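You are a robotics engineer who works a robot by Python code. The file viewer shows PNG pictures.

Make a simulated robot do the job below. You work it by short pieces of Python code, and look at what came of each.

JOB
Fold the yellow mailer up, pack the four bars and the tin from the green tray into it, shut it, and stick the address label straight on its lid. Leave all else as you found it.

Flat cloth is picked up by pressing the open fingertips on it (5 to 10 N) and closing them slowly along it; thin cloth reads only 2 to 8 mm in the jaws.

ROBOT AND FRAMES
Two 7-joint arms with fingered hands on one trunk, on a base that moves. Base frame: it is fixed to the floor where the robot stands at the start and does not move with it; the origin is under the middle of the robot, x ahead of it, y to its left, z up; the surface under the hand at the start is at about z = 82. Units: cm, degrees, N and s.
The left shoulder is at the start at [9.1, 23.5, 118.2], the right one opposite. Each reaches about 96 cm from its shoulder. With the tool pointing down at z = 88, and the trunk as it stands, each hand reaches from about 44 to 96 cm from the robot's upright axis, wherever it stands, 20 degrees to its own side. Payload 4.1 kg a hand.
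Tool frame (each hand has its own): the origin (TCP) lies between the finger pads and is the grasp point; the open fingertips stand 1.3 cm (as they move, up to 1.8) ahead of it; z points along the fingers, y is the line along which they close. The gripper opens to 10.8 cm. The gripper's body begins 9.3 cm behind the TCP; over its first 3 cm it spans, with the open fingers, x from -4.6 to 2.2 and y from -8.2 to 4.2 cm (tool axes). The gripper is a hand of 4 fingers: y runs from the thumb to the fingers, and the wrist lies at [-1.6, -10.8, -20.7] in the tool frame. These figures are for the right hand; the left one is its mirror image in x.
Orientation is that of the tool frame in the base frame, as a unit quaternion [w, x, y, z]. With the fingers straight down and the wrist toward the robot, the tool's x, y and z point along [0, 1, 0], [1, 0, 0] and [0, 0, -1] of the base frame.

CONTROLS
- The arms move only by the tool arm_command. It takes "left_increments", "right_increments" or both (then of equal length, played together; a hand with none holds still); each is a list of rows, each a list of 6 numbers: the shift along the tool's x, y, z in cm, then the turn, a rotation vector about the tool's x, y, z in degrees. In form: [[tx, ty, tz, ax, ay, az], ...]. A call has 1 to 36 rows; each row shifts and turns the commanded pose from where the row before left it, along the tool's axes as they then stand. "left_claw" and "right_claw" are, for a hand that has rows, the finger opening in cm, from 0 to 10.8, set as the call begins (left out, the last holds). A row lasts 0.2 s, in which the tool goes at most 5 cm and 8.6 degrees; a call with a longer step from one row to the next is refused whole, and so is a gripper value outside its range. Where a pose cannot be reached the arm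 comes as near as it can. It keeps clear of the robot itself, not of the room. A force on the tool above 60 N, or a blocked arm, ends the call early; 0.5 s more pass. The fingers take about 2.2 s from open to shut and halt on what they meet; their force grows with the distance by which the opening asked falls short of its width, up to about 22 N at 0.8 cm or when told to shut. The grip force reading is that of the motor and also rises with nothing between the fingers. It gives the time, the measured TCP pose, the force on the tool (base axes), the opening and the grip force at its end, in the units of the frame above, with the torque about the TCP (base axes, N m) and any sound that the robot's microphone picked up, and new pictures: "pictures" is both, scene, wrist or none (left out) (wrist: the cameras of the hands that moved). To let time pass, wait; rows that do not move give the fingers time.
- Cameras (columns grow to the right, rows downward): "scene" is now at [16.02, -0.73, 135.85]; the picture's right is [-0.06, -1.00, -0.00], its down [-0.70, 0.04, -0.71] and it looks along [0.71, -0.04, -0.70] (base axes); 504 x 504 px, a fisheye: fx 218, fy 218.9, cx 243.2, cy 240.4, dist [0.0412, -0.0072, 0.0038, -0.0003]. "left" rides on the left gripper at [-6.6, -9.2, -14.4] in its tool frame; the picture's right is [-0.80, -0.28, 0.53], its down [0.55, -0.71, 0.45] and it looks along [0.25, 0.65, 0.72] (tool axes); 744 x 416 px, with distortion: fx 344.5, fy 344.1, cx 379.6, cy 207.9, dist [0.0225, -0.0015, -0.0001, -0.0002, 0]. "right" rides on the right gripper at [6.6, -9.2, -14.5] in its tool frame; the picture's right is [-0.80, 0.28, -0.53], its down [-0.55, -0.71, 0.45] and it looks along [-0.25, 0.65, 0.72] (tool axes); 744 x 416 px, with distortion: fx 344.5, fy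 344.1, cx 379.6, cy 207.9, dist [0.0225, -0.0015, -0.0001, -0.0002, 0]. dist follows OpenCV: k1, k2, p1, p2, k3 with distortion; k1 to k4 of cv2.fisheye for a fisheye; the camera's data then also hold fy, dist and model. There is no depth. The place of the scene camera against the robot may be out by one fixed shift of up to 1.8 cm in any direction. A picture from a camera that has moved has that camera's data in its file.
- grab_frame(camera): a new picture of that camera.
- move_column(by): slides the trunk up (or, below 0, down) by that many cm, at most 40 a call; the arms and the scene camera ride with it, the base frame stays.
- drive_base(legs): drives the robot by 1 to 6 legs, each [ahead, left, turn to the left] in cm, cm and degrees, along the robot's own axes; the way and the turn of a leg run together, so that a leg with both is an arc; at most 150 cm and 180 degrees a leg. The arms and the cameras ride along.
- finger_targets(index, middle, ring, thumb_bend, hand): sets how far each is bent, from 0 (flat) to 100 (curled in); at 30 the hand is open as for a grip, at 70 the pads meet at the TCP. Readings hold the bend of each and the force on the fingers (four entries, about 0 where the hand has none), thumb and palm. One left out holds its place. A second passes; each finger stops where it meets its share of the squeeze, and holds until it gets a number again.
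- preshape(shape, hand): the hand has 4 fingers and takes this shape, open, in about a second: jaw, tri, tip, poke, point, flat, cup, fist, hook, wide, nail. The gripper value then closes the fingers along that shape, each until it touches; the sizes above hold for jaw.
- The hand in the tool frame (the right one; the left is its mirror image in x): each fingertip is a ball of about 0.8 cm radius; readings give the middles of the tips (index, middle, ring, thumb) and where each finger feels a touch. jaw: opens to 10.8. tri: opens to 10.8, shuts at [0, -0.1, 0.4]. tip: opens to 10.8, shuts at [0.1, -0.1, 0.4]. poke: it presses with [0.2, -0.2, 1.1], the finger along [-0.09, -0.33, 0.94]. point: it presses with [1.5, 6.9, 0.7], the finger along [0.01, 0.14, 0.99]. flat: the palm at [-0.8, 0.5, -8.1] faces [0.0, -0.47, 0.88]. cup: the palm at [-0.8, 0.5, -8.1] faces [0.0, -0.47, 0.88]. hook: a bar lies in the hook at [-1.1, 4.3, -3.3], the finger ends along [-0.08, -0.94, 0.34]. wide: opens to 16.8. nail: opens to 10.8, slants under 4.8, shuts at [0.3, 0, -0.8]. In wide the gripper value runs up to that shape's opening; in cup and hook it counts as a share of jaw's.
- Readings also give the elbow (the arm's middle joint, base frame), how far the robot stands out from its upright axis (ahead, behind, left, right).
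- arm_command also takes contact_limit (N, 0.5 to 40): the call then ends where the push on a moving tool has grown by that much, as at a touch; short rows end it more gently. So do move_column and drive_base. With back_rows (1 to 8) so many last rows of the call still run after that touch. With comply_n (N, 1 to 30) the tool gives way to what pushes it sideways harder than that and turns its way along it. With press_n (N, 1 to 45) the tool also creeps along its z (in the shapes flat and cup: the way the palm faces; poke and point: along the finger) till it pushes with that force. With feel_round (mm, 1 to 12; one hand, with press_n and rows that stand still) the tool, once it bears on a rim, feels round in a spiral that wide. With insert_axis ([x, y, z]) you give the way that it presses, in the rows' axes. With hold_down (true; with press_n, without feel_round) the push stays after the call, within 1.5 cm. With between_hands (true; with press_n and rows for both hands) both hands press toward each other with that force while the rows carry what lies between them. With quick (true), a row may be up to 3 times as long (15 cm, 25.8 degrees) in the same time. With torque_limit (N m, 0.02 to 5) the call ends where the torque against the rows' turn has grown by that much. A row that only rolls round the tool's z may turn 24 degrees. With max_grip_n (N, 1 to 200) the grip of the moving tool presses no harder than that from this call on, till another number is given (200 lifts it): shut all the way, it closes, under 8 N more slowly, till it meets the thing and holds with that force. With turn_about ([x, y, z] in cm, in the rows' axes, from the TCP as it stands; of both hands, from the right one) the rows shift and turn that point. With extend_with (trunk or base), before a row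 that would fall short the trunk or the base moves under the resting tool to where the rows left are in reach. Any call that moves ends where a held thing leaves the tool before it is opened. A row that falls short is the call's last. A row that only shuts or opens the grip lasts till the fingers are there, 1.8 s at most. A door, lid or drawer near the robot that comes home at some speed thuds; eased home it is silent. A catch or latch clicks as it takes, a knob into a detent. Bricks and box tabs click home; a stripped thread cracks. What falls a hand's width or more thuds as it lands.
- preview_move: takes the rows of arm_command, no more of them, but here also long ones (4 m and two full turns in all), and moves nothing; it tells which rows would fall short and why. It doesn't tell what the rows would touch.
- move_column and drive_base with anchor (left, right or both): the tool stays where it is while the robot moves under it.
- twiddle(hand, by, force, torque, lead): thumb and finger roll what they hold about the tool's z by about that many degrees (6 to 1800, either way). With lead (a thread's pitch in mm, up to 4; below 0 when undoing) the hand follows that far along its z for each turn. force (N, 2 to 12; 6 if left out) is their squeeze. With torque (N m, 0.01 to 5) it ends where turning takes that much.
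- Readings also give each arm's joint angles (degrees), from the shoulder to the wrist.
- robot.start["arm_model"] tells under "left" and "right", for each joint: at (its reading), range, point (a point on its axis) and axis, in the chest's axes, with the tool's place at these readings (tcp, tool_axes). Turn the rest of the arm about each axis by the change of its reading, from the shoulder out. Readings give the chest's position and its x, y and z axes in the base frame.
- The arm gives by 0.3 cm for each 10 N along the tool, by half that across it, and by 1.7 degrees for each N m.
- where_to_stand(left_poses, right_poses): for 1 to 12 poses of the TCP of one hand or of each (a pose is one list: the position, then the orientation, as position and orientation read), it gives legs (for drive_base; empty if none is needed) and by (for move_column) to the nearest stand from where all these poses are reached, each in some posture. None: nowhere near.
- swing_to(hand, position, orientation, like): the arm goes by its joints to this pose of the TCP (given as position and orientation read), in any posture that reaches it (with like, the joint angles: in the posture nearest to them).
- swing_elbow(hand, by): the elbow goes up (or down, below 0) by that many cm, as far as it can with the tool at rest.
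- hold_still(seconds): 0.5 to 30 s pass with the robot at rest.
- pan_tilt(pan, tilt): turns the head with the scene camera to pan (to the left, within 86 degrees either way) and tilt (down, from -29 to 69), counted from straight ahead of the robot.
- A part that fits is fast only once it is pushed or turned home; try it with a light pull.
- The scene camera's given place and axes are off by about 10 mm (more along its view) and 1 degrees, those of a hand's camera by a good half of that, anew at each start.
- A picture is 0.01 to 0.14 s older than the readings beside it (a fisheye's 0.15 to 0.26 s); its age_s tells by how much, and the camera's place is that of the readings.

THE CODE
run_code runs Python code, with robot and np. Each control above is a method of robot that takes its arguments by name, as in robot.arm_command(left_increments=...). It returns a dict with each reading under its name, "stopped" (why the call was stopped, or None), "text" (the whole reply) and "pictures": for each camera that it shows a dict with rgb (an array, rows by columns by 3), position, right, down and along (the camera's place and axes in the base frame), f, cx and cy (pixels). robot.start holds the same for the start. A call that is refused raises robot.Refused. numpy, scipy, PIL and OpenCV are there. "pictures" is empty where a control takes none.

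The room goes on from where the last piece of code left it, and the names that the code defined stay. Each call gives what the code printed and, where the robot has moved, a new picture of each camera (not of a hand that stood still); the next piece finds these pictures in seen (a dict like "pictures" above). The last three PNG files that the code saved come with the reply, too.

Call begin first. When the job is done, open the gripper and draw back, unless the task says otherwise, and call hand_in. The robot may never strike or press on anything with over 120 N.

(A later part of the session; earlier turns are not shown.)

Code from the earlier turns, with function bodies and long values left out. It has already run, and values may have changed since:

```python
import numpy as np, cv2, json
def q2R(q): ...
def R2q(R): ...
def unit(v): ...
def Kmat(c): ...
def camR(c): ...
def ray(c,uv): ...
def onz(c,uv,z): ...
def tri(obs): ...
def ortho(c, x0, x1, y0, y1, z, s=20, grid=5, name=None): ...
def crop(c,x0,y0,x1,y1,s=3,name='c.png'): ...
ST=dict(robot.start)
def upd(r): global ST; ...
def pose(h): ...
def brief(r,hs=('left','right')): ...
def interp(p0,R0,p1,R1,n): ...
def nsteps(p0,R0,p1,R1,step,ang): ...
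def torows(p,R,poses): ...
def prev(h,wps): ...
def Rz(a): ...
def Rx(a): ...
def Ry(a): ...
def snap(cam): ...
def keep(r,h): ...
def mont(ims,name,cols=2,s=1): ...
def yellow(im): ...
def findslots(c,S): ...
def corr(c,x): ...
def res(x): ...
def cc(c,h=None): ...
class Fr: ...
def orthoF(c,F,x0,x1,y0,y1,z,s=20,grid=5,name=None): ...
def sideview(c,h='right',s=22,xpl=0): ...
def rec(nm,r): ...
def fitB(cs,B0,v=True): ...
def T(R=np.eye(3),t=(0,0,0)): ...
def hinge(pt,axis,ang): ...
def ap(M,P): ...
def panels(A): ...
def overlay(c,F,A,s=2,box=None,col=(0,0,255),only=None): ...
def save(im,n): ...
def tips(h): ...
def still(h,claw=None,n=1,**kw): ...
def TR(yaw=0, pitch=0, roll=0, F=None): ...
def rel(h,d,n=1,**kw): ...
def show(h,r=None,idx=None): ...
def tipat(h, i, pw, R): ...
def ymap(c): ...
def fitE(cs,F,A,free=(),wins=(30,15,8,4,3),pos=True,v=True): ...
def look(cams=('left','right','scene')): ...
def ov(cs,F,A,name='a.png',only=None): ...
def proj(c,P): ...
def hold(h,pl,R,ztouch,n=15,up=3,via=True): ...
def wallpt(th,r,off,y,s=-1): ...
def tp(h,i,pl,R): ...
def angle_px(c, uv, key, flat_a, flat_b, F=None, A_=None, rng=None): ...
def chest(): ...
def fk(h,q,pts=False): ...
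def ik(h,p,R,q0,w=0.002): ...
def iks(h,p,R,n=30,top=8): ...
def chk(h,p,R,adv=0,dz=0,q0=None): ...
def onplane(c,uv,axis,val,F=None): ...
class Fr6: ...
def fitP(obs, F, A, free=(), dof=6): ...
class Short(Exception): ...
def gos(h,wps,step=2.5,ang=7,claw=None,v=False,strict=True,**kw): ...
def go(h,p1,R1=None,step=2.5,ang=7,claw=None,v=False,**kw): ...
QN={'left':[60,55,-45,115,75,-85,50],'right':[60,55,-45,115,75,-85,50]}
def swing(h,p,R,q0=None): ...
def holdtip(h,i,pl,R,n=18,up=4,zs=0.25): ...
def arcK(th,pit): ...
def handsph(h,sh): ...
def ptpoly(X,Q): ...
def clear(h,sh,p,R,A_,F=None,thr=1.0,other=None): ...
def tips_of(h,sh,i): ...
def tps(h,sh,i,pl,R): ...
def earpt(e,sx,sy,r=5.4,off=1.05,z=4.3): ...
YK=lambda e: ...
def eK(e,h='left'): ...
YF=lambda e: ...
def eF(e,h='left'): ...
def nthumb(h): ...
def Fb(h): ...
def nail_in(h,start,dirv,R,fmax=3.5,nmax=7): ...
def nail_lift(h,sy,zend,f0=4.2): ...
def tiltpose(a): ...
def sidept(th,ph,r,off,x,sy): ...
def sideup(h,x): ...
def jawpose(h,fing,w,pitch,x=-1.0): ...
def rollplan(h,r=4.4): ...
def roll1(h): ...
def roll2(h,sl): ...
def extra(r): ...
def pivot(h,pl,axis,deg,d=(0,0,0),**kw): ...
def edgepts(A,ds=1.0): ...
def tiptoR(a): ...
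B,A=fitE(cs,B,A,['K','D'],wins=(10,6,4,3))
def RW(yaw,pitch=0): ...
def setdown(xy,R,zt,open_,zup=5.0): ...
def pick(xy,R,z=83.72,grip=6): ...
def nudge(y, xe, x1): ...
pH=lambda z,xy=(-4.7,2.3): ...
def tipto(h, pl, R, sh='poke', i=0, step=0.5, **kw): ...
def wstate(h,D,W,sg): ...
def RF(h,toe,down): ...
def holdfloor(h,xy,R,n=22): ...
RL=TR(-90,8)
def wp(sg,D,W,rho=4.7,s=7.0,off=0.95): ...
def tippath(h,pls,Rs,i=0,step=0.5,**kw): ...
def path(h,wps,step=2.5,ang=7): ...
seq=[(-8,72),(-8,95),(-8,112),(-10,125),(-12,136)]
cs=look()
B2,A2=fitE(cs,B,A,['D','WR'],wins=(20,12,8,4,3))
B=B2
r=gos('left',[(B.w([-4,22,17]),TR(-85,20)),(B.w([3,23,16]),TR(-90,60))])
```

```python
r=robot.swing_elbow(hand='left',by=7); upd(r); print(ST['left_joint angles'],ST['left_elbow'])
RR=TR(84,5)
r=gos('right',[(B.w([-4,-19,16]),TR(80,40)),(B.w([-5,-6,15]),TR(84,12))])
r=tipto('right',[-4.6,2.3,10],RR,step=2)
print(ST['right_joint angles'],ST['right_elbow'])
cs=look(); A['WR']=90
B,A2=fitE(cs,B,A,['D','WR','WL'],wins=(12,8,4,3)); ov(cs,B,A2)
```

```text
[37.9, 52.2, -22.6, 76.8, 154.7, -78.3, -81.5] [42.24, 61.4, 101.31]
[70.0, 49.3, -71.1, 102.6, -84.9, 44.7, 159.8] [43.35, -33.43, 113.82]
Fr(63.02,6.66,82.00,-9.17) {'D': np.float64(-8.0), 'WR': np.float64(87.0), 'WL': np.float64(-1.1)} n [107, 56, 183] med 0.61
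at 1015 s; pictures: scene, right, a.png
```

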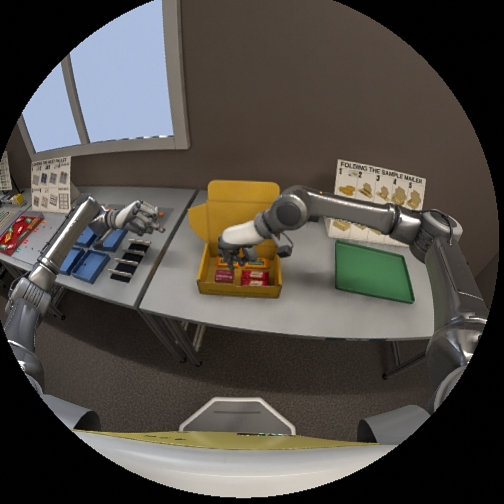

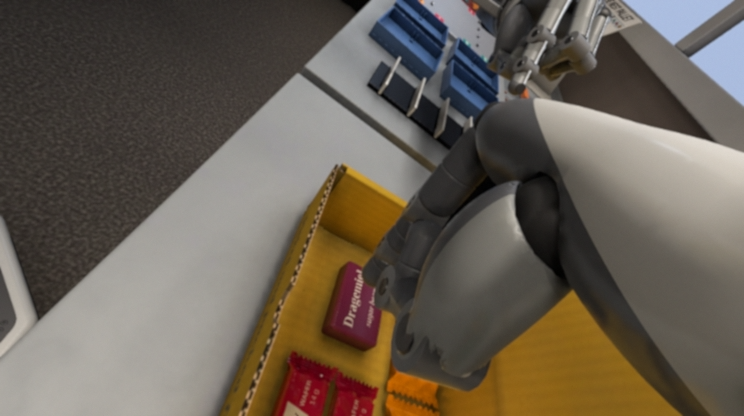

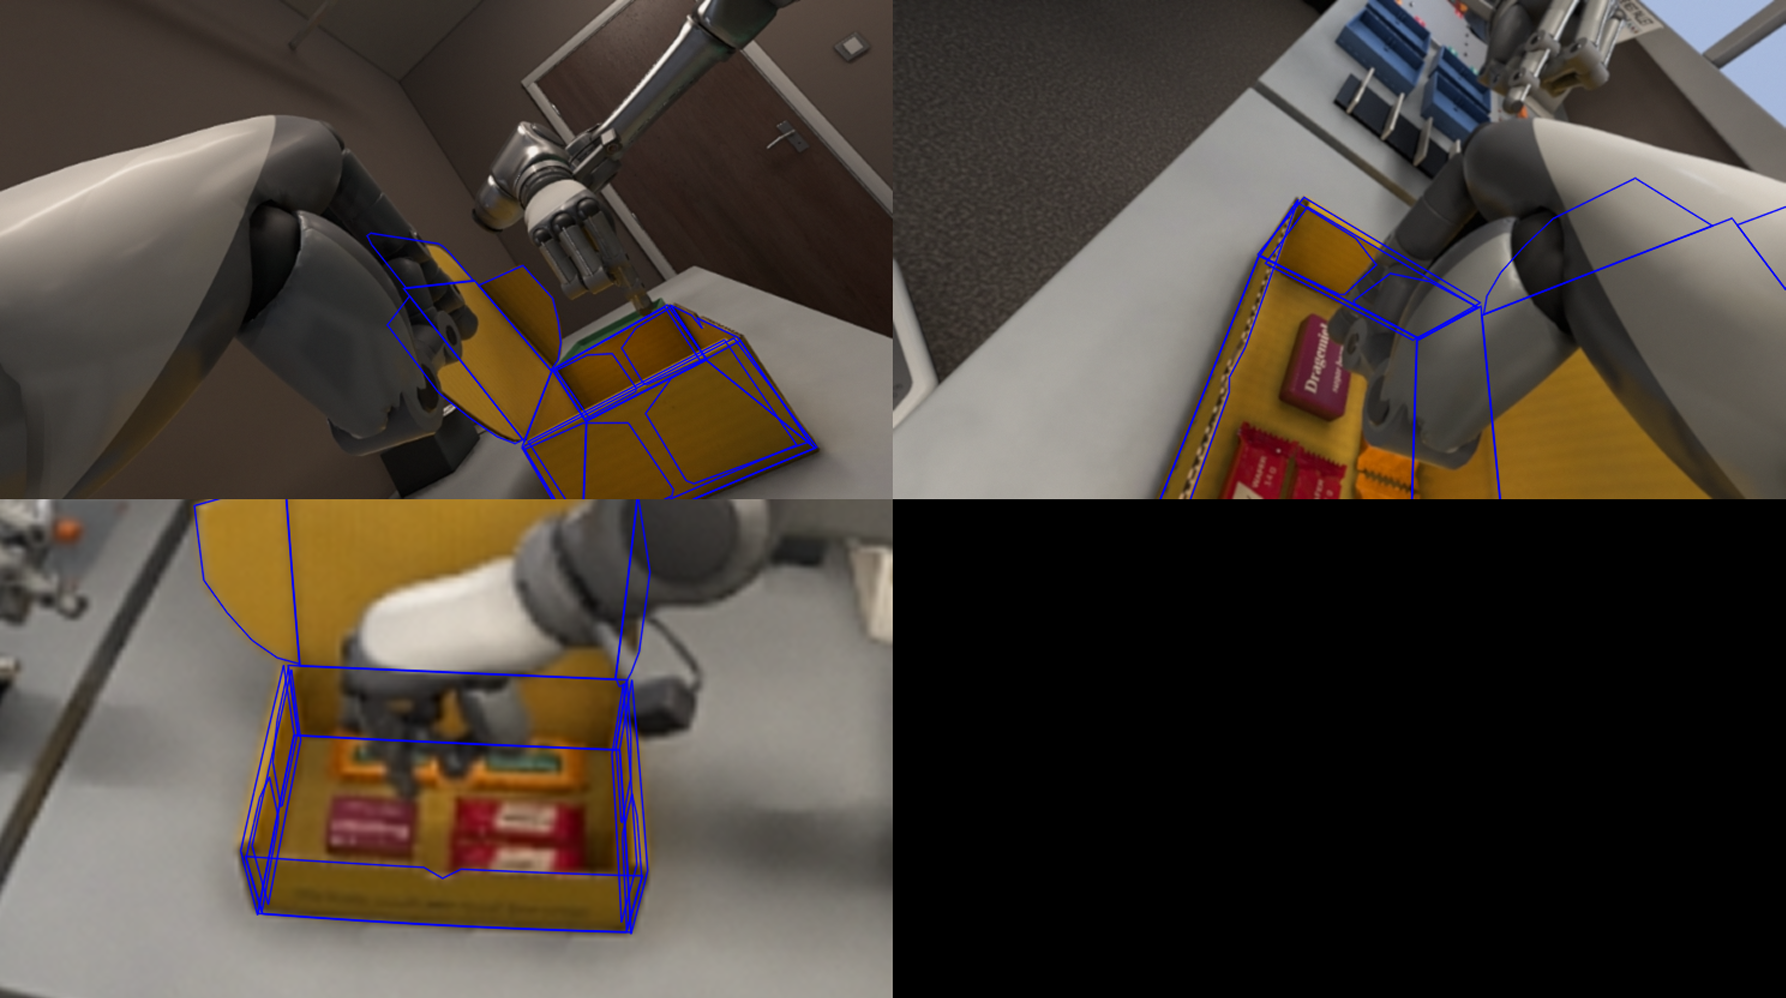

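```python
r=tipto('right',[-4.7,2.2,4],RR,step=1,contact_limit=3); print(r['stopped'])
r=holdfloor('right',(-4.7,2.2),RR)
R=TR(-90,60)
p0=wp(1,-9,0,off=2.8)
r=tippath('left',[p0+[-3,6,0],p0+[0,5,0],p0],[R]*3,step=1.5,contact_limit=3); print(r['stopped'],ST['left_elbow'])
seq=[(-9,0),(0,14),(6,28),(6,40),(3,52),(0,65)]
r=tippath('left',[wp(1,*a,off=1.0) for a in seq],[R]*6,step=0.5,contact_limit=8)
print(r['stopped']); show('left',r); print(Fb('right'),ST['left_elbow'])
cs=look(); A['D']=2; A['WL']=62
B2,A2=fitE(cs,B,A,['D','WL'],wins=(25,12,8,4,3)); ov(cs,B2,A2); wstate('left',A2['D'],A2['WL'],1)
```

```text
None
stopped in row 14 (right hand): the force on the tool changed by as much as was asked; the commanded pose now lies on the row's line, as far along as the tool got [ 0.19 -1.79  4.5 ]
[-1.24  2.03 23.4 ] [[-4.66  2.15  1.12]] [[0.5, 0.48, 1.2], None, None, None]
None [48.99, 49.61, 99.03]
None
l tcp [ 4.03 13.61 14.25] F [ 0.86  0.95 -0.2 ] ff [1.6, 0.0, 0.1, 0.1, 0.1, 0.0] tip  touch [[3.44, 12.49, 14.08], None, None, None] 
[-0.2   6.25 20.8 ] [42.77, 55.72, 95.62]
Fr(62.99,6.13,82.00,-9.33) {'D': np.float64(-4.4), 'WL': np.float64(62.2)} n [33, 58, 176] med 0.35
s 6.3 u 4.3 v 2.9 rho 5.2 off 0.6
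at 1036 s; pictures: scene, right, left, a.png
```

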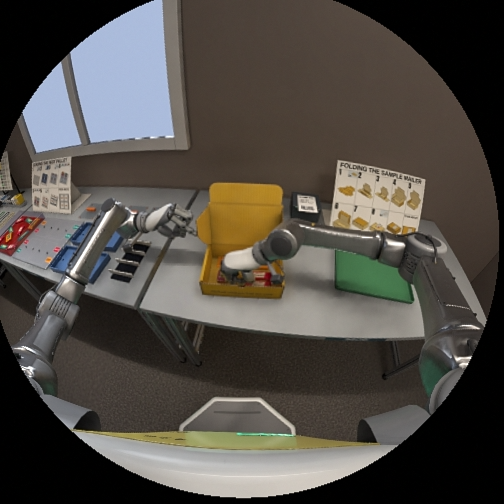

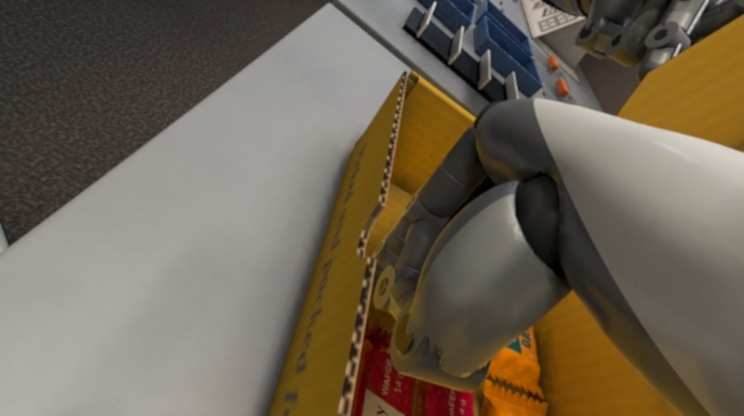

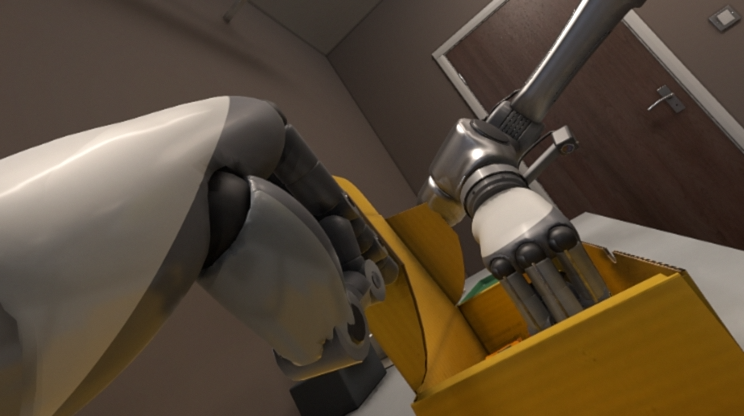

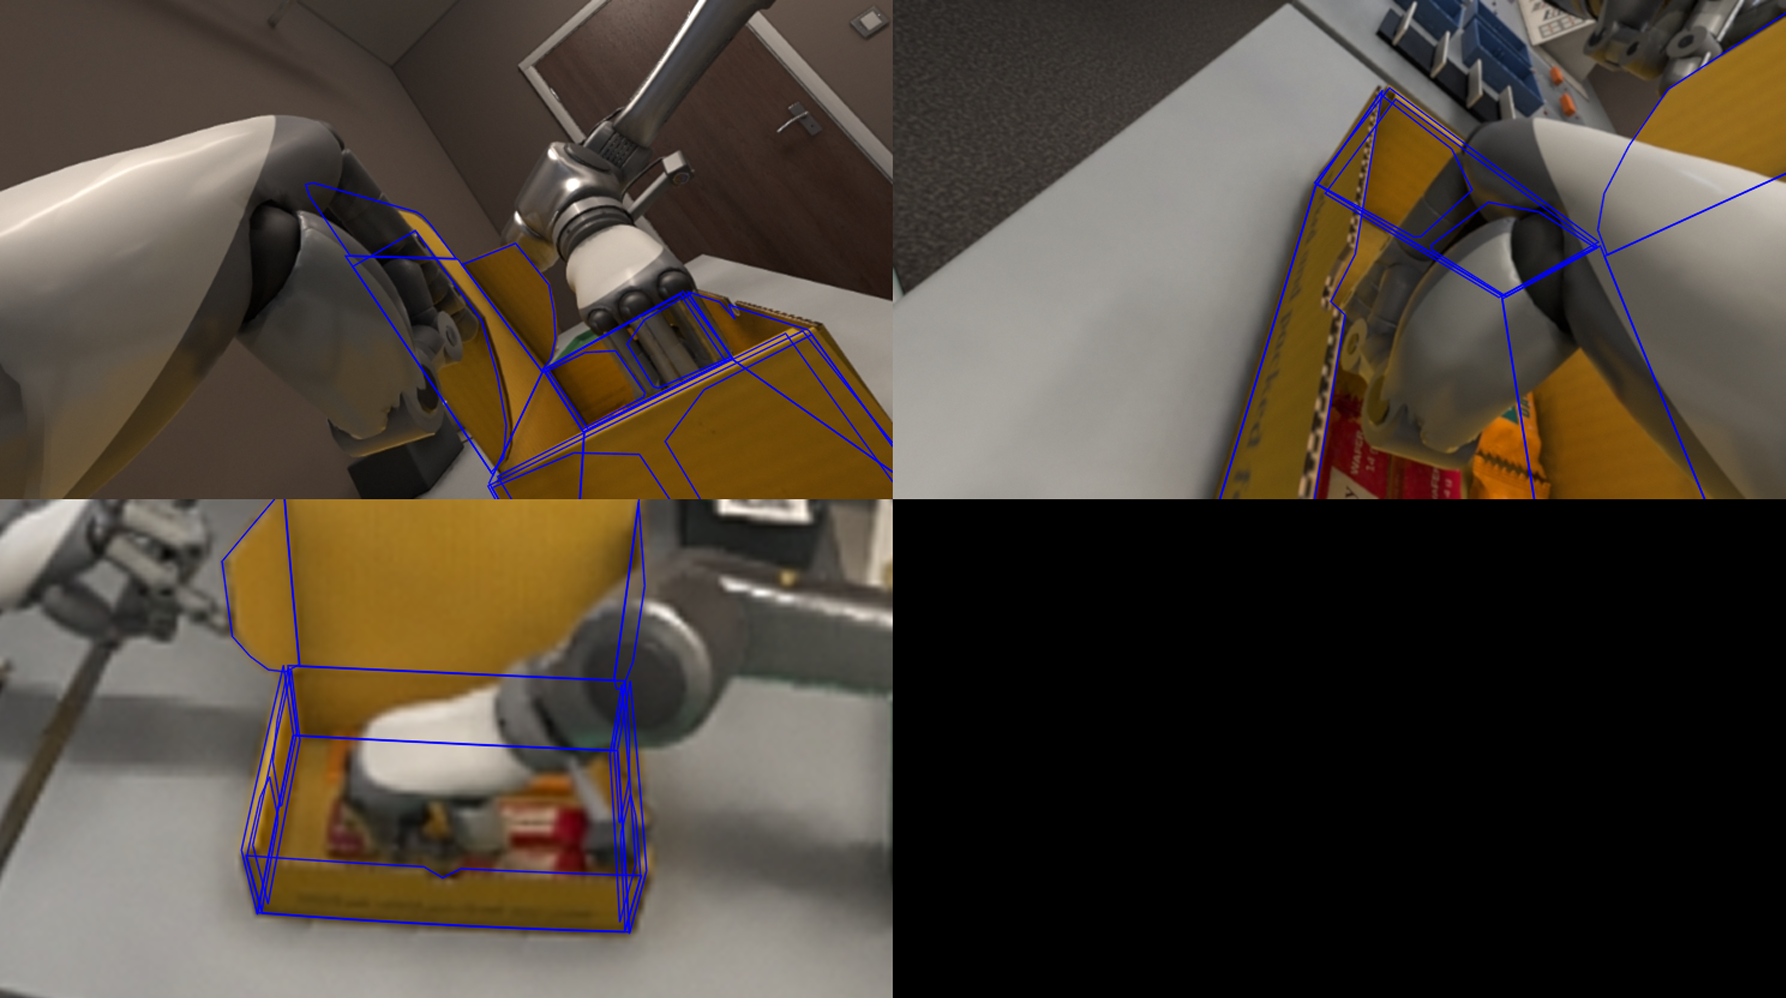

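```python
B=B2
seq=[(-6,80),(-8,95),(-9,110)]
r=tippath('left',[wp(1,*a,rho=4.8,off=1.0,s=6.7) for a in seq],[TR(-y,57) for y in (84,77,70)],step=0.5,contact_limit=8)
print(r['stopped']); show('left',r); print(ST['left_elbow'],ST['left_joint angles'])
if ST['left_elbow'][2]<93:
    r=robot.swing_elbow(hand='left',by=6); upd(r); print(ST['left_elbow'])
seq=[(-11,124),(-13,138)]
r=tippath('left',[wp(1,*a,rho=4.6,off=1.0,s=6.8) for a in seq],[TR(-y,55) for y in (62,56)],step=0.5,contact_limit=8)
print(r['stopped']); show('left',r); print(ST['left_elbow'],ST['left_joint angles'])
cs=look(); A['D']=-13; A['WL']=134
B2,A2=fitE(cs,B,A,['D','WL'],wins=(20,12,8,4,3)); ov(cs,B2,A2,name='a1.png'); wstate('left',A2['D'],A2['WL'],1)
r=tippath('left',[wp(1,-10,115,rho=4.5,off=1.1),wp(1,-8,85,rho=4.5,off=1.1),np.array([4,19,16.])],[TR(-62,55),TR(-70,55),TR(-75,50)],step=1.0)
r=robot.hold_still(seconds=2); upd(r)
cs=look(); A['D']=-10; A['WL']=92
B2,A2=fitE(cs,B,A,['D','WL','WR'],wins=(12,8,4,3)); ov(cs,B2,A2)
```

```text
None
l tcp [ 4.03  9.91 15.13] F [-1.26  1.52  0.6 ] ff [1.9, 0.0, 0.0, 0.0, 0.0, 0.0] tip  touch [[3.93, 8.66, 14.88], None, None, None] 
[39.17, 59.96, 95.77] [29.2, 45.9, -24.0, 109.1, 124.4, -34.8, -60.3]
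None
l tcp [ 5.49  8.22 14.95] F [-0.8  2.4  1.1] ff [2.5, 0.1, 0.1, 0.1, 0.0, 0.1] tip  touch [[5.81, 6.84, 14.7], None, None, None] 
[44.14, 63.39, 109.0] [50.5, 62.5, -63.5, 120.1, 116.0, 10.7, -43.8]
Fr(62.84,5.86,82.00,-9.68) {'D': np.float64(-15.6), 'WL': np.float64(134.0)} n [28, 52, 172] med 0.42
s 6.8 u 4.0 v -2.7 rho 4.8 off 0.9
Fr(62.79,5.71,82.00,-9.50) {'D': np.float64(-9.5), 'WL': np.float64(89.5), 'WR': np.float64(90.0)} n [80, 47, 183] med 0.52
at 1046 s; pictures: scene, left, a1.png, a.png
```

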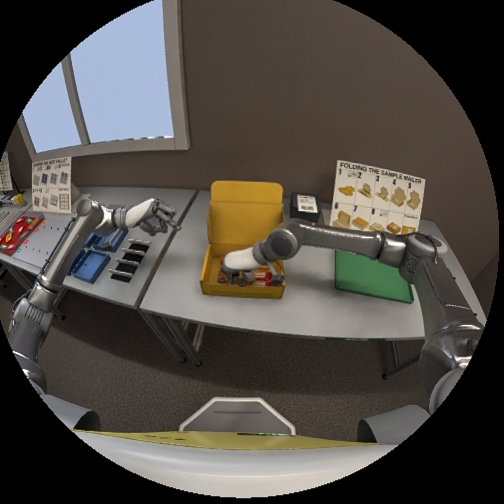

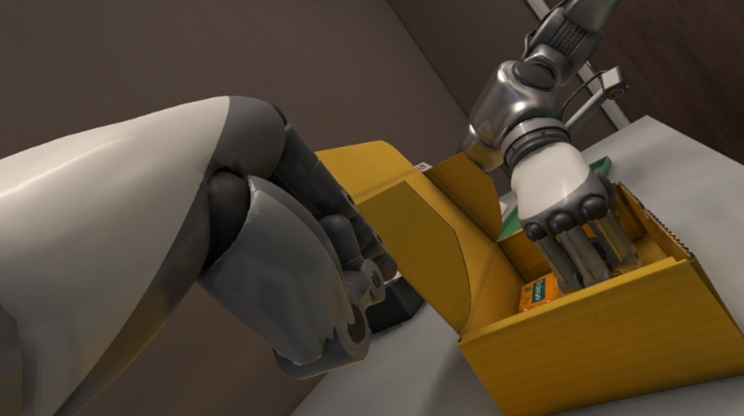

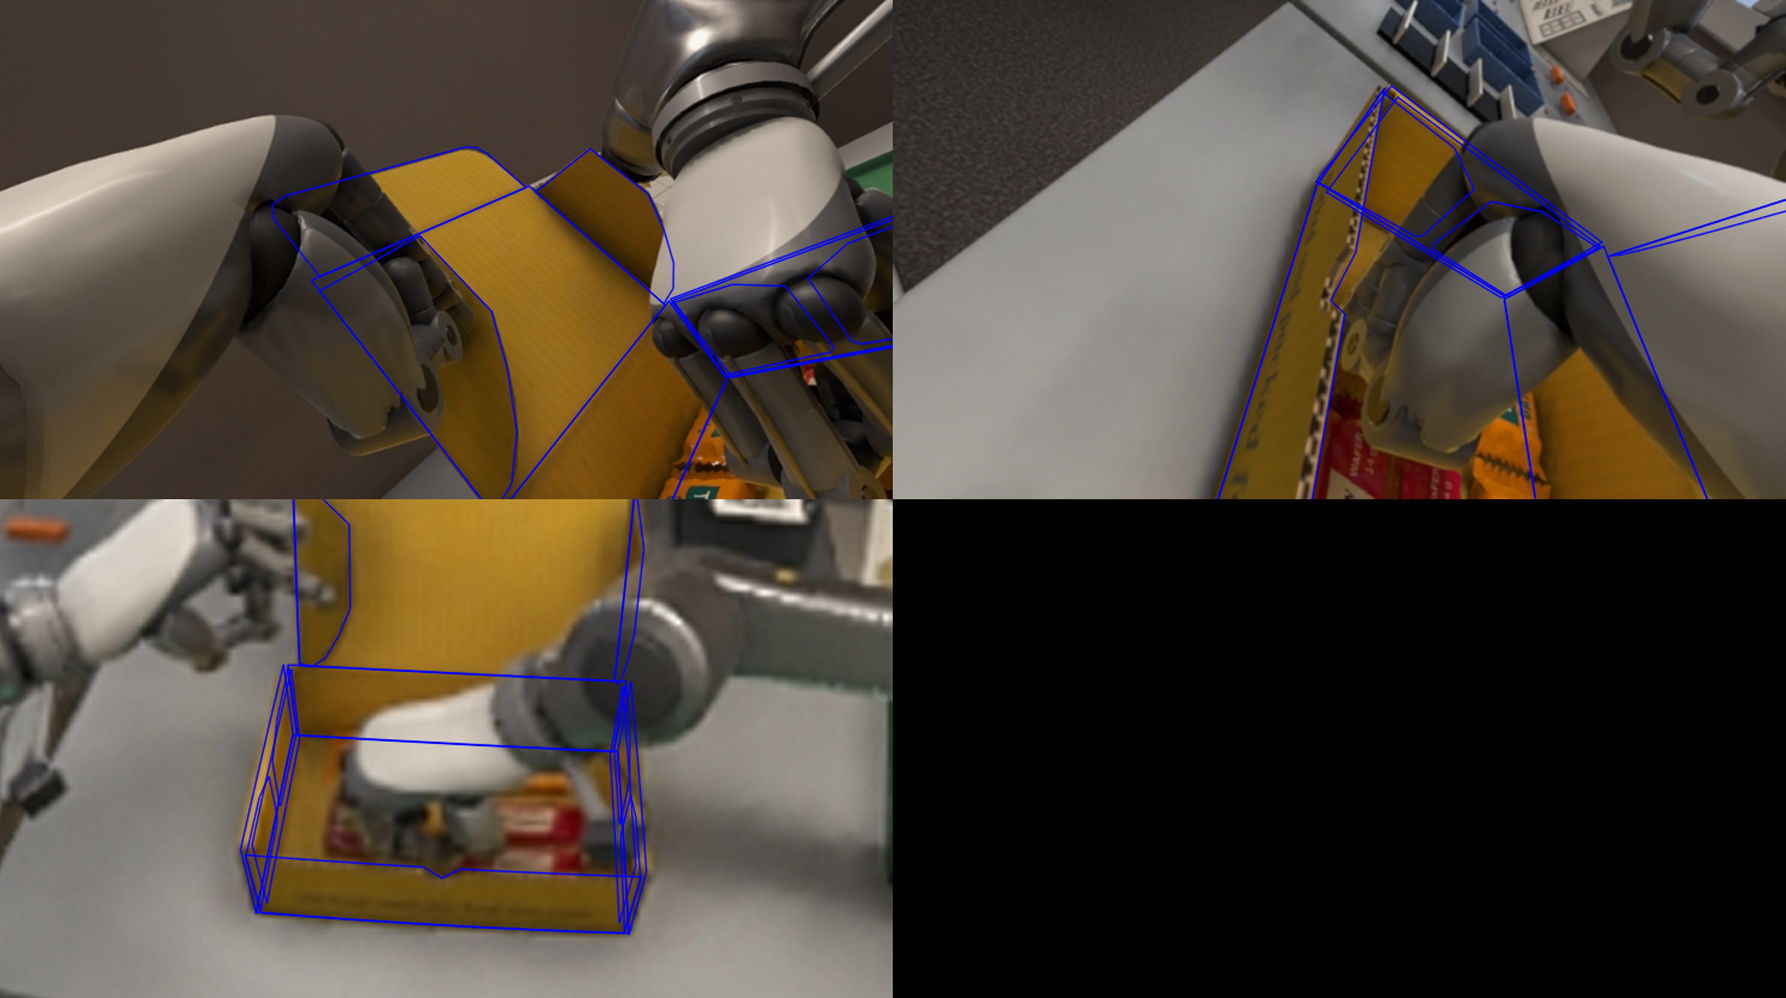

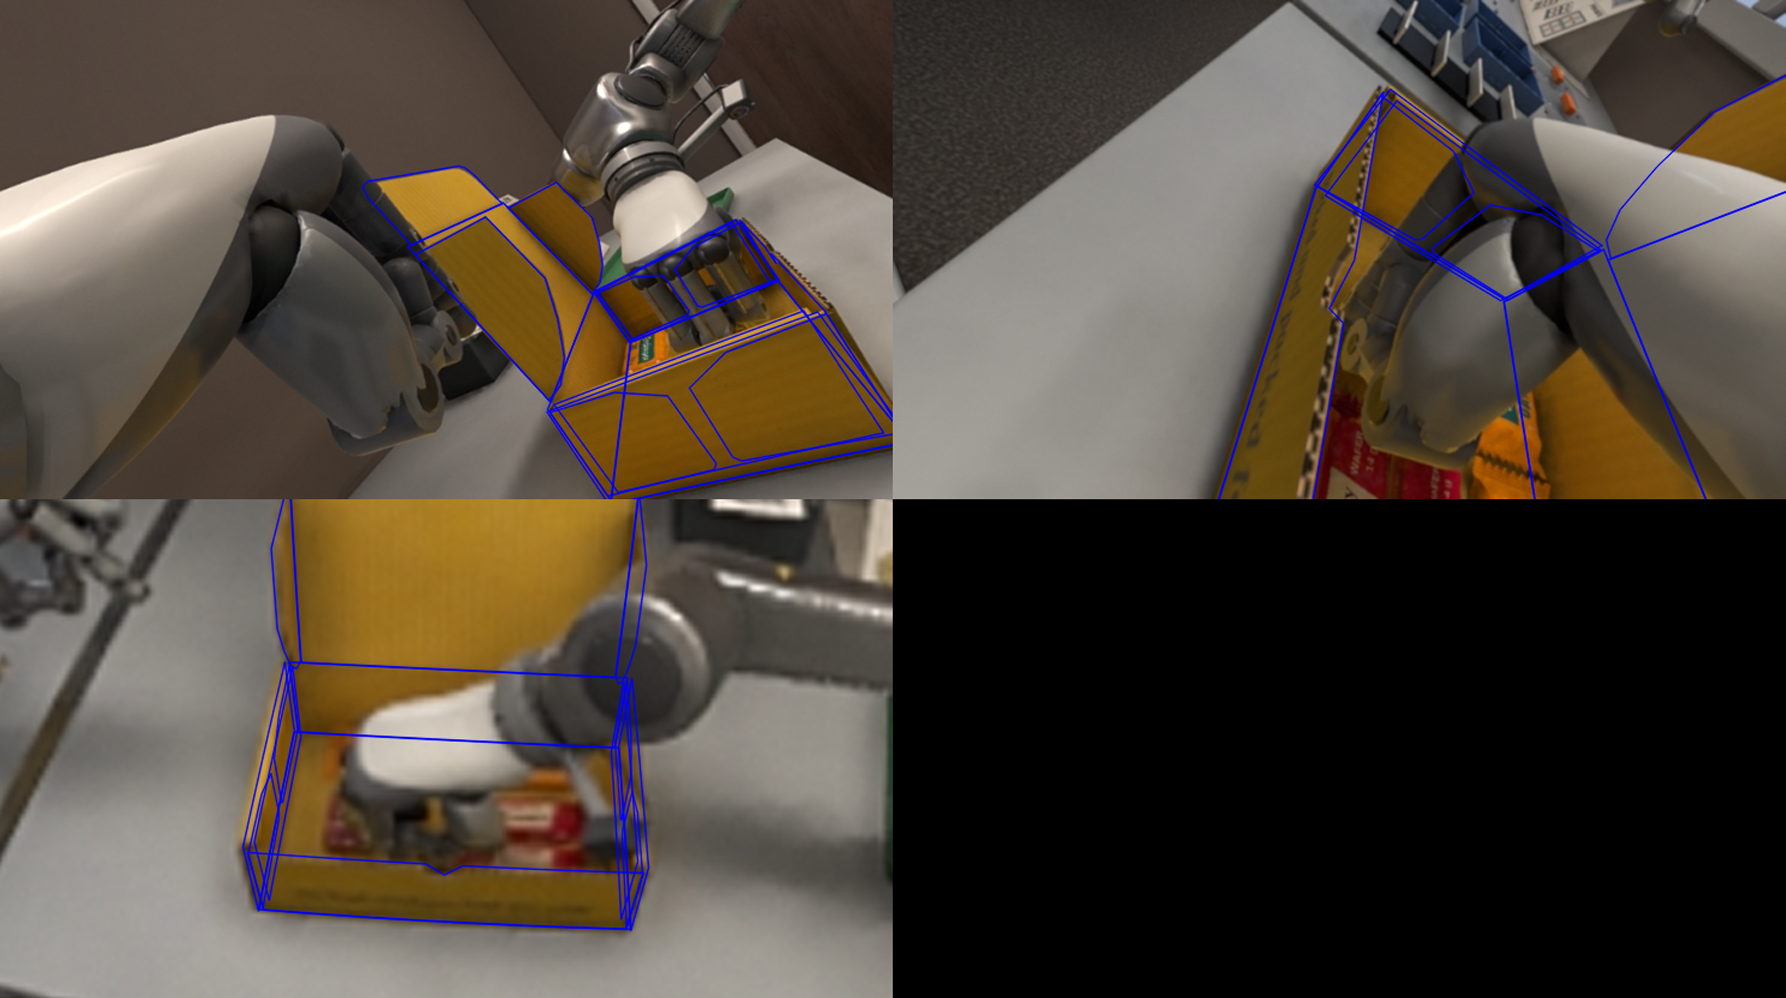

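```python
B=B2; A.update(D=-9.5,WL=89.5,WR=90,T=0)
r=rel('right',[0,0,0.8],3)
r=tipto('right',[-4.5,2.2,12],RR,step=2)
r=gos('right',[(B.w([-7,-10,20]),TR(80,10))])
print(ST['robot x, y, heading'])
def chkb(h,p,R,base,q0=None):
    x,y,a=ST['robot x, y, heading']
    M=Rz(a-base[2]); p2=M@(np.array(p)-np.array([base[0],base[1],0]))+np.array([x,y,0])
    return chk(h,p2,M@R,q0=q0)
QR=[80,50,-90,120,45,-75,110]
for base in [(6.97,14.2,-6),(-2,15,-12),(-2,14,-20),(-5,18,-18)]:
    print(base)
    for nm_,h,pl,R_,q0 in [('pinch0','right',[10.5,0,26.5],TR(0,-3),QR),('pinch70','right',[2.5,0,21.5],TR(0,70),QR),('tuck','right',[-4,0,12],TR(0,18),QR),('tuck2','right',[-4,0,10],TR(0,35),QR),('back','left',[9,2,4],TR(-90,0),QN)]:
        print('  ',nm_,chkb(h,B.w(pl),R_,base,q0))
```

```text
[6.97, 14.21, -5.9]
(6.97, 14.2, -6)
   pinch0 e=0.0 m=33 q=[ 97  45 -80 108  69 -82  90] elbow=[ 47 -26 129] wrist=[ 63   4 130]
   pinch70 e=0.0 m=0 q=[  69   33 -101  119  -40 -115  106] elbow=[ 47 -25 108] wrist=[ 42   8 100]
   tuck e=0.0 m=6 q=[  82   37  -99  138   22 -105  125] elbow=[ 49 -25 117] wrist=[ 42   8 110]
   tuck2 e=0.0 m=0 q=[  59   30  -94  130  -15 -115  104] elbow=[ 44 -25 101] wrist=[ 38   8 103]
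Traceback (most recent call last):
  File "code147", line 14, in <module>
    print('  ',nm_,chkb(h,B.w(pl),R_,base,q0))
                   ~~~~^^^^^^^^^^^^^^^^^^^^^^
  File "code147", line 9, in chkb
    return chk(h,p2,M@R,q0=q0)
  File "code42", line 4, in chk
    q,e,m=ik(h,np.array(p)-sh,R,q0 if q0 is not None else ST[h+'_joint angles']); P=fk(h,q,True)[2]+sh
          ~~^^^^^^^^^^^^^^^^^^^^^^^^^^^^^^^^^^^^^^^^^^^^^^^^^^^^^^^^^^^^^^^^^^^^
  File "code39", line 4, in ik
    lo,hi=np.array(AM[h]['range']).T; q0=np.clip(np.array(q0,float),lo+1,hi-1)
                                                 ~~~~~~~~^^^^^^^^^^
TypeError: float() argument must be a string or a real number, not 'dict'
at 1050 s; pictures: scene, right
```

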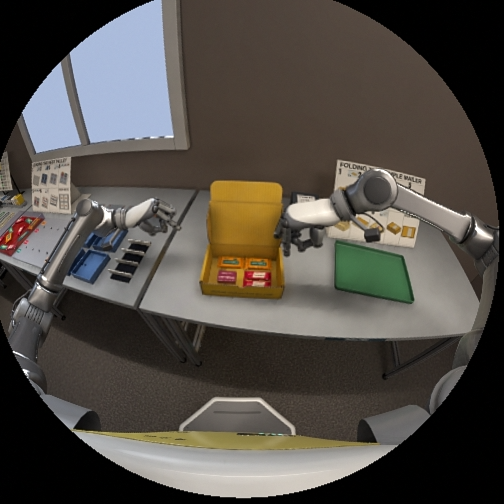

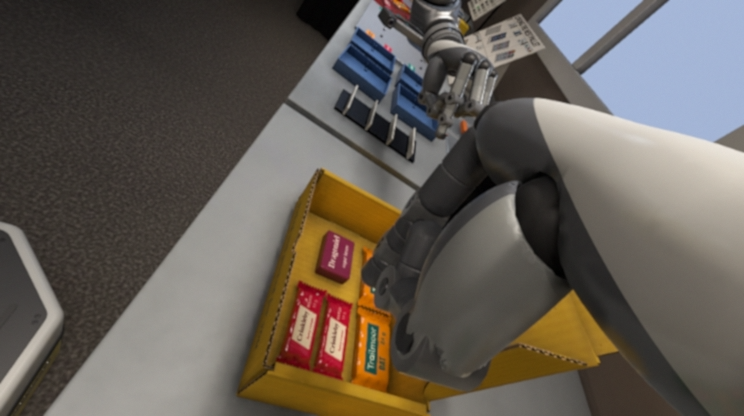

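```python
print(QN)
QL=[60,55,-45,115,75,-85,50]
for base in [(0,-3,0),(-3,-5,5),(0,0,0),(-4,-8,10)]:
    print(base)
    for nm_,h,pl,R_,q0 in [('pinch0','left',[10.5,0,26.5],TR(0,-3),QL),('pinch70','left',[2.5,0,21.5],TR(0,70),QL),('tuck','left',[-4,0,12],TR(0,18),QL),('tuck2','left',[-4,0,10],TR(0,35),QL),('back','right',[9,-2,4],TR(90,0),QL),('back2','right',[9,-2,4],TR(70,0),QL)]:
        print('  ',nm_,chkb(h,B.w(pl),R_,base,q0))
print(ST['stands out'])
```

```text
{'left': [60, 55, -45, 115, 75, -85, 50], 'right': [60, 55, -45, 115, 75, -85, 50]}
(0, -3, 0)
   pinch0 e=0.0 m=27 q=[ 79  39 -54  96  58 -88  57] elbow=[ 56  46 118] wrist=[ 72  18 130]
   pinch70 e=0.0 m=30 q=[ 44  45 -69 114 -55 -68 103] elbow=[45 56 99] wrist=[ 51  23 100]
   tuck e=0.0 m=12 q=[ 44  43 -58 132   9 -88  72] elbow=[46 55 99] wrist=[ 51  23 110]
   tuck2 e=0.0 m=16 q=[ 31  40 -59 128 -20 -75  72] elbow=[40 56 92] wrist=[ 47  25 103]
   back e=0.0 m=43 q=[ 66  20 -52  71  80 -65 -29] elbow=[ 48 -18 105] wrist=[ 77   1 107]
   back2 e=0.0 m=48 q=[ 65  25 -60  81  66 -57   3] elbow=[ 48 -20 105] wrist=[ 74   2 107]
(-3, -5, 5)
   pinch0 e=0.0 m=32 q=[ 83  32 -56  83  60 -83  50] elbow=[ 57  40 119] wrist=[ 75  14 130]
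   pinch70 e=0.0 m=38 q=[ 48  42 -70 106 -54 -61 108] elbow=[ 48  53 100] wrist=[ 55  21 100]
   tuck e=0.0 m=20 q=[ 48  40 -58 124  13 -81  67] elbow=[48 52 99] wrist=[ 55  21 110]
   tuck2 e=0.0 m=23 q=[ 34  36 -57 121 -16 -68  68] elbow=[41 53 92] wrist=[ 51  22 103]
   back e=0.0 m=45 q=[ 66  22 -50  66  81 -65 -31] elbow=[ 48 -19 106] wrist=[ 79  -3 107]
   back2 e=0.0 m=50 q=[ 65  27 -59  77  67 -57   2] elbow=[ 47 -22 106] wrist=[ 76  -2 107]
(0, 0, 0)
   pinch0 e=0.0 m=26 q=[ 80  36 -55  94  58 -89  59] elbow=[ 56  43 118] wrist=[ 71  15 130]
   pinch70 e=0.0 m=31 q=[ 47  42 -73 113 -53 -72 102] elbow=[47 54 99] wrist=[ 51  20 100]
   tuck e=0.0 m=13 q=[ 47  39 -61 131   8 -91  74] elbow=[48 52 99] wrist=[ 51  20 110]
   tuck2 e=0.0 m=17 q=[ 35  37 -64 127 -21 -79  75] elbow=[42 53 93] wrist=[ 47  22 103]
   back e=0.0 m=46 q=[ 64  23 -51  74  81 -66 -30] elbow=[ 48 -20 105] wrist=[ 77  -2 107]
   back2 e=0.0 m=51 q=[ 63  28 -59  84  67 -58   1] elbow=[ 47 -23 105] wrist=[ 73  -1 107]
(-4, -8, 10)
   pinch0 e=0.0 m=36 q=[ 86  27 -57  75  61 -79  44] elbow=[ 57  37 119] wrist=[ 76  10 130]
   pinch70 e=0.0 m=43 q=[ 51  40 -70 101 -56 -55 113] elbow=[ 49  52 101] wrist=[ 57  19 100]
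   tuck e=0.0 m=24 q=[ 49  37 -58 120  15 -76  63] elbow=[ 49  51 100] wrist=[ 57  19 110]
   tuck2 e=0.0 m=27 q=[ 35  33 -55 117 -12 -62  63] elbow=[42 51 92] wrist=[ 53  21 103]
   back e=0.0 m=49 q=[ 65  26 -50  67  80 -64 -28] elbow=[ 48 -21 106] wrist=[ 79  -7 107]
   back2 e=0.0 m=53 q=[ 64  30 -58  78  66 -56   5] elbow=[ 47 -24 106] wrist=[ 76  -5 107]
[66.2, 28.9, 59.4, 62.4]
at 1050 s; pictures: none, as the robot has not moved
```

```python
r=gos('left',[(B.w([-3,22,24]),TR(-60,25)),(B.w([-4,21,32]),TR(-25,10))])
r=gos('right',[(B.w([-4,-22,22]),TR(80,8))])
r=robot.preshape(shape='jaw',hand='left'); upd(r)
r=robot.drive_base(legs=[[-8,-20.1,0],[0,0,11]]); upd(r)
print(r['stopped'],ST['robot x, y, heading'],ST['left_joint angles'],ST['right_joint angles'])
r=robot.pan_tilt(pan=6,tilt=40); upd(r)
cs=look()
B2,A2=fitE(cs,B,A,['D','WL','WR','T'],wins=(25,12,8,4,3)); ov(cs,B2,A2)
```

```text
None [-3.27, -4.69, 4.6] [61.6, 77.3, -35.1, 142.6, 71.1, -72.7, 54.4] [54.0, 83.7, -51.2, 107.0, -53.9, 56.5, 128.4]
Fr(62.91,5.93,82.00,-9.36) {'D': np.float64(-10.0), 'WL': np.float64(92.0), 'WR': np.float64(88.5), 'T': np.float64(-11.7)} n [197, 106, 222] med 0.61
at 1060 s; pictures: scene, right, left, a.png
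```

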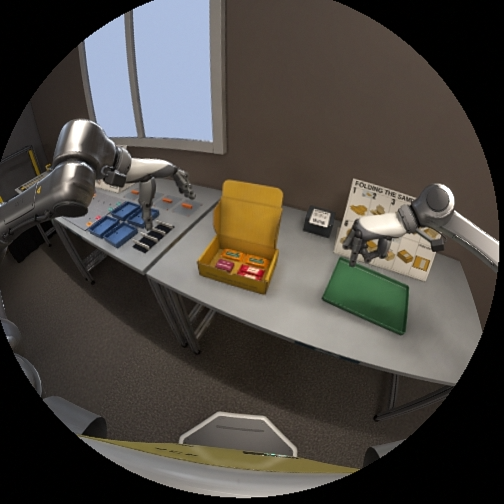

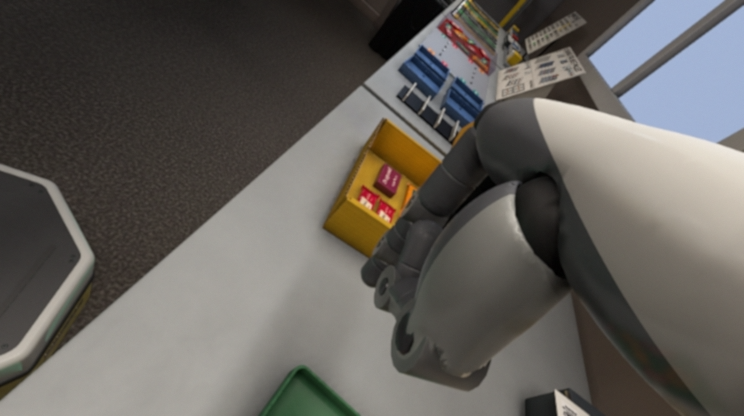

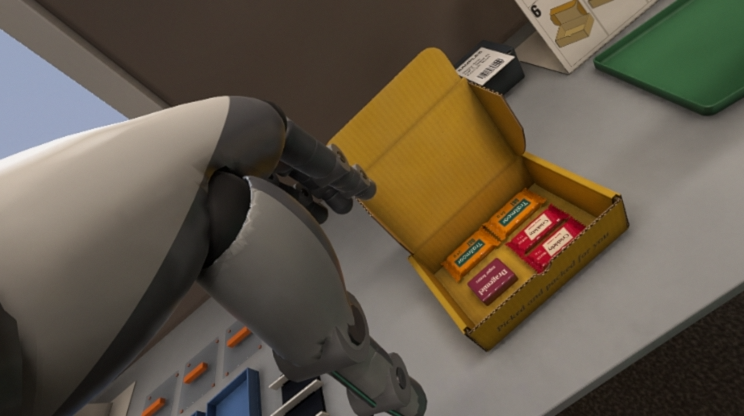

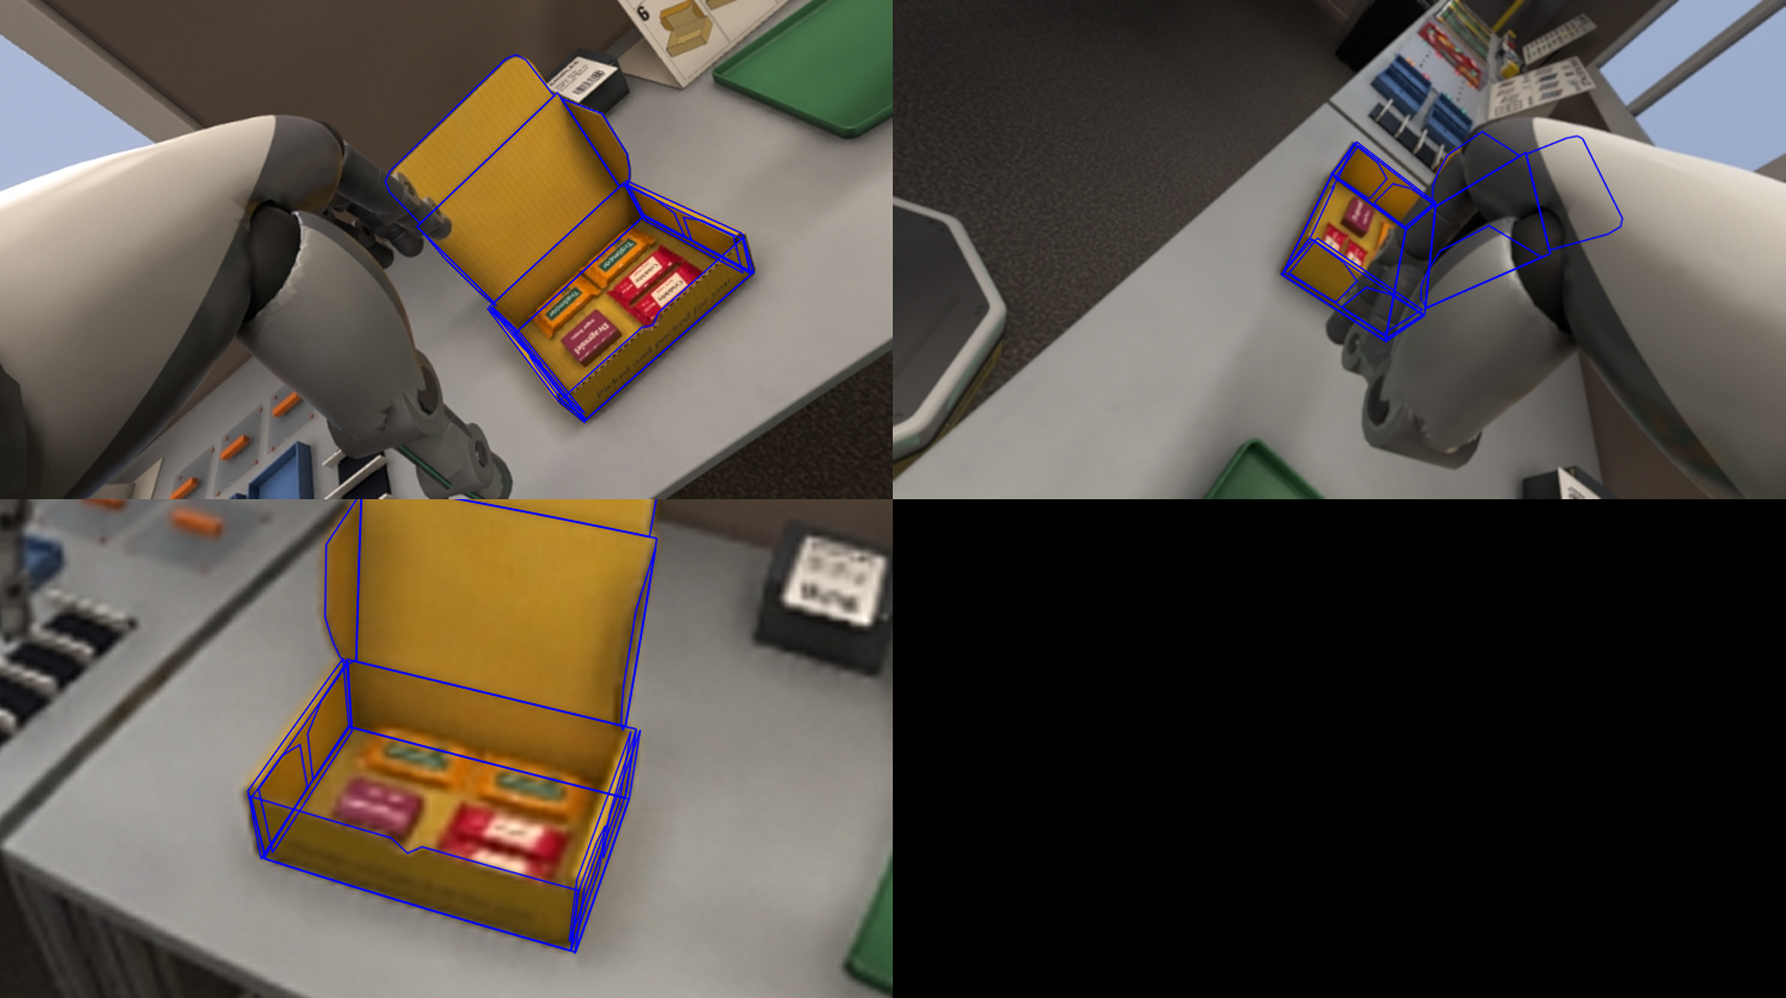

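```python
B=B2; A.update(D=-10,T=-3)
r=gos('right',[(B.w([2,-25,20]),TR(90,40)),(B.w([8,-25,20]),TR(95,62))])
r=gos('left',[(B.w([0,8,34]),TR(-5,5)),(B.w([11,-0.5,33]),TR(0,-3))],claw=4.5)
print(ST['left_joint angles'],ST['right_joint angles'],ST['right_elbow'])
cs=look()
B2,A2=fitE(cs,B,A,['D','T'],wins=(15,8,4,3)); ov(cs,B2,A2)
```

```text
[90.4, 32.9, -55.7, 79.6, 65.2, -85.8, 48.1] [40.8, 47.3, -34.2, 64.5, -19.8, 69.2, 83.1] [33.24, -49.76, 99.7]
Fr(62.60,5.94,82.00,-9.33) {'D': np.float64(-10.0), 'T': np.float64(-4.6)} n [39, 94, 225] med 0.89
at 1067 s; pictures: scene, right, left, a.png
```

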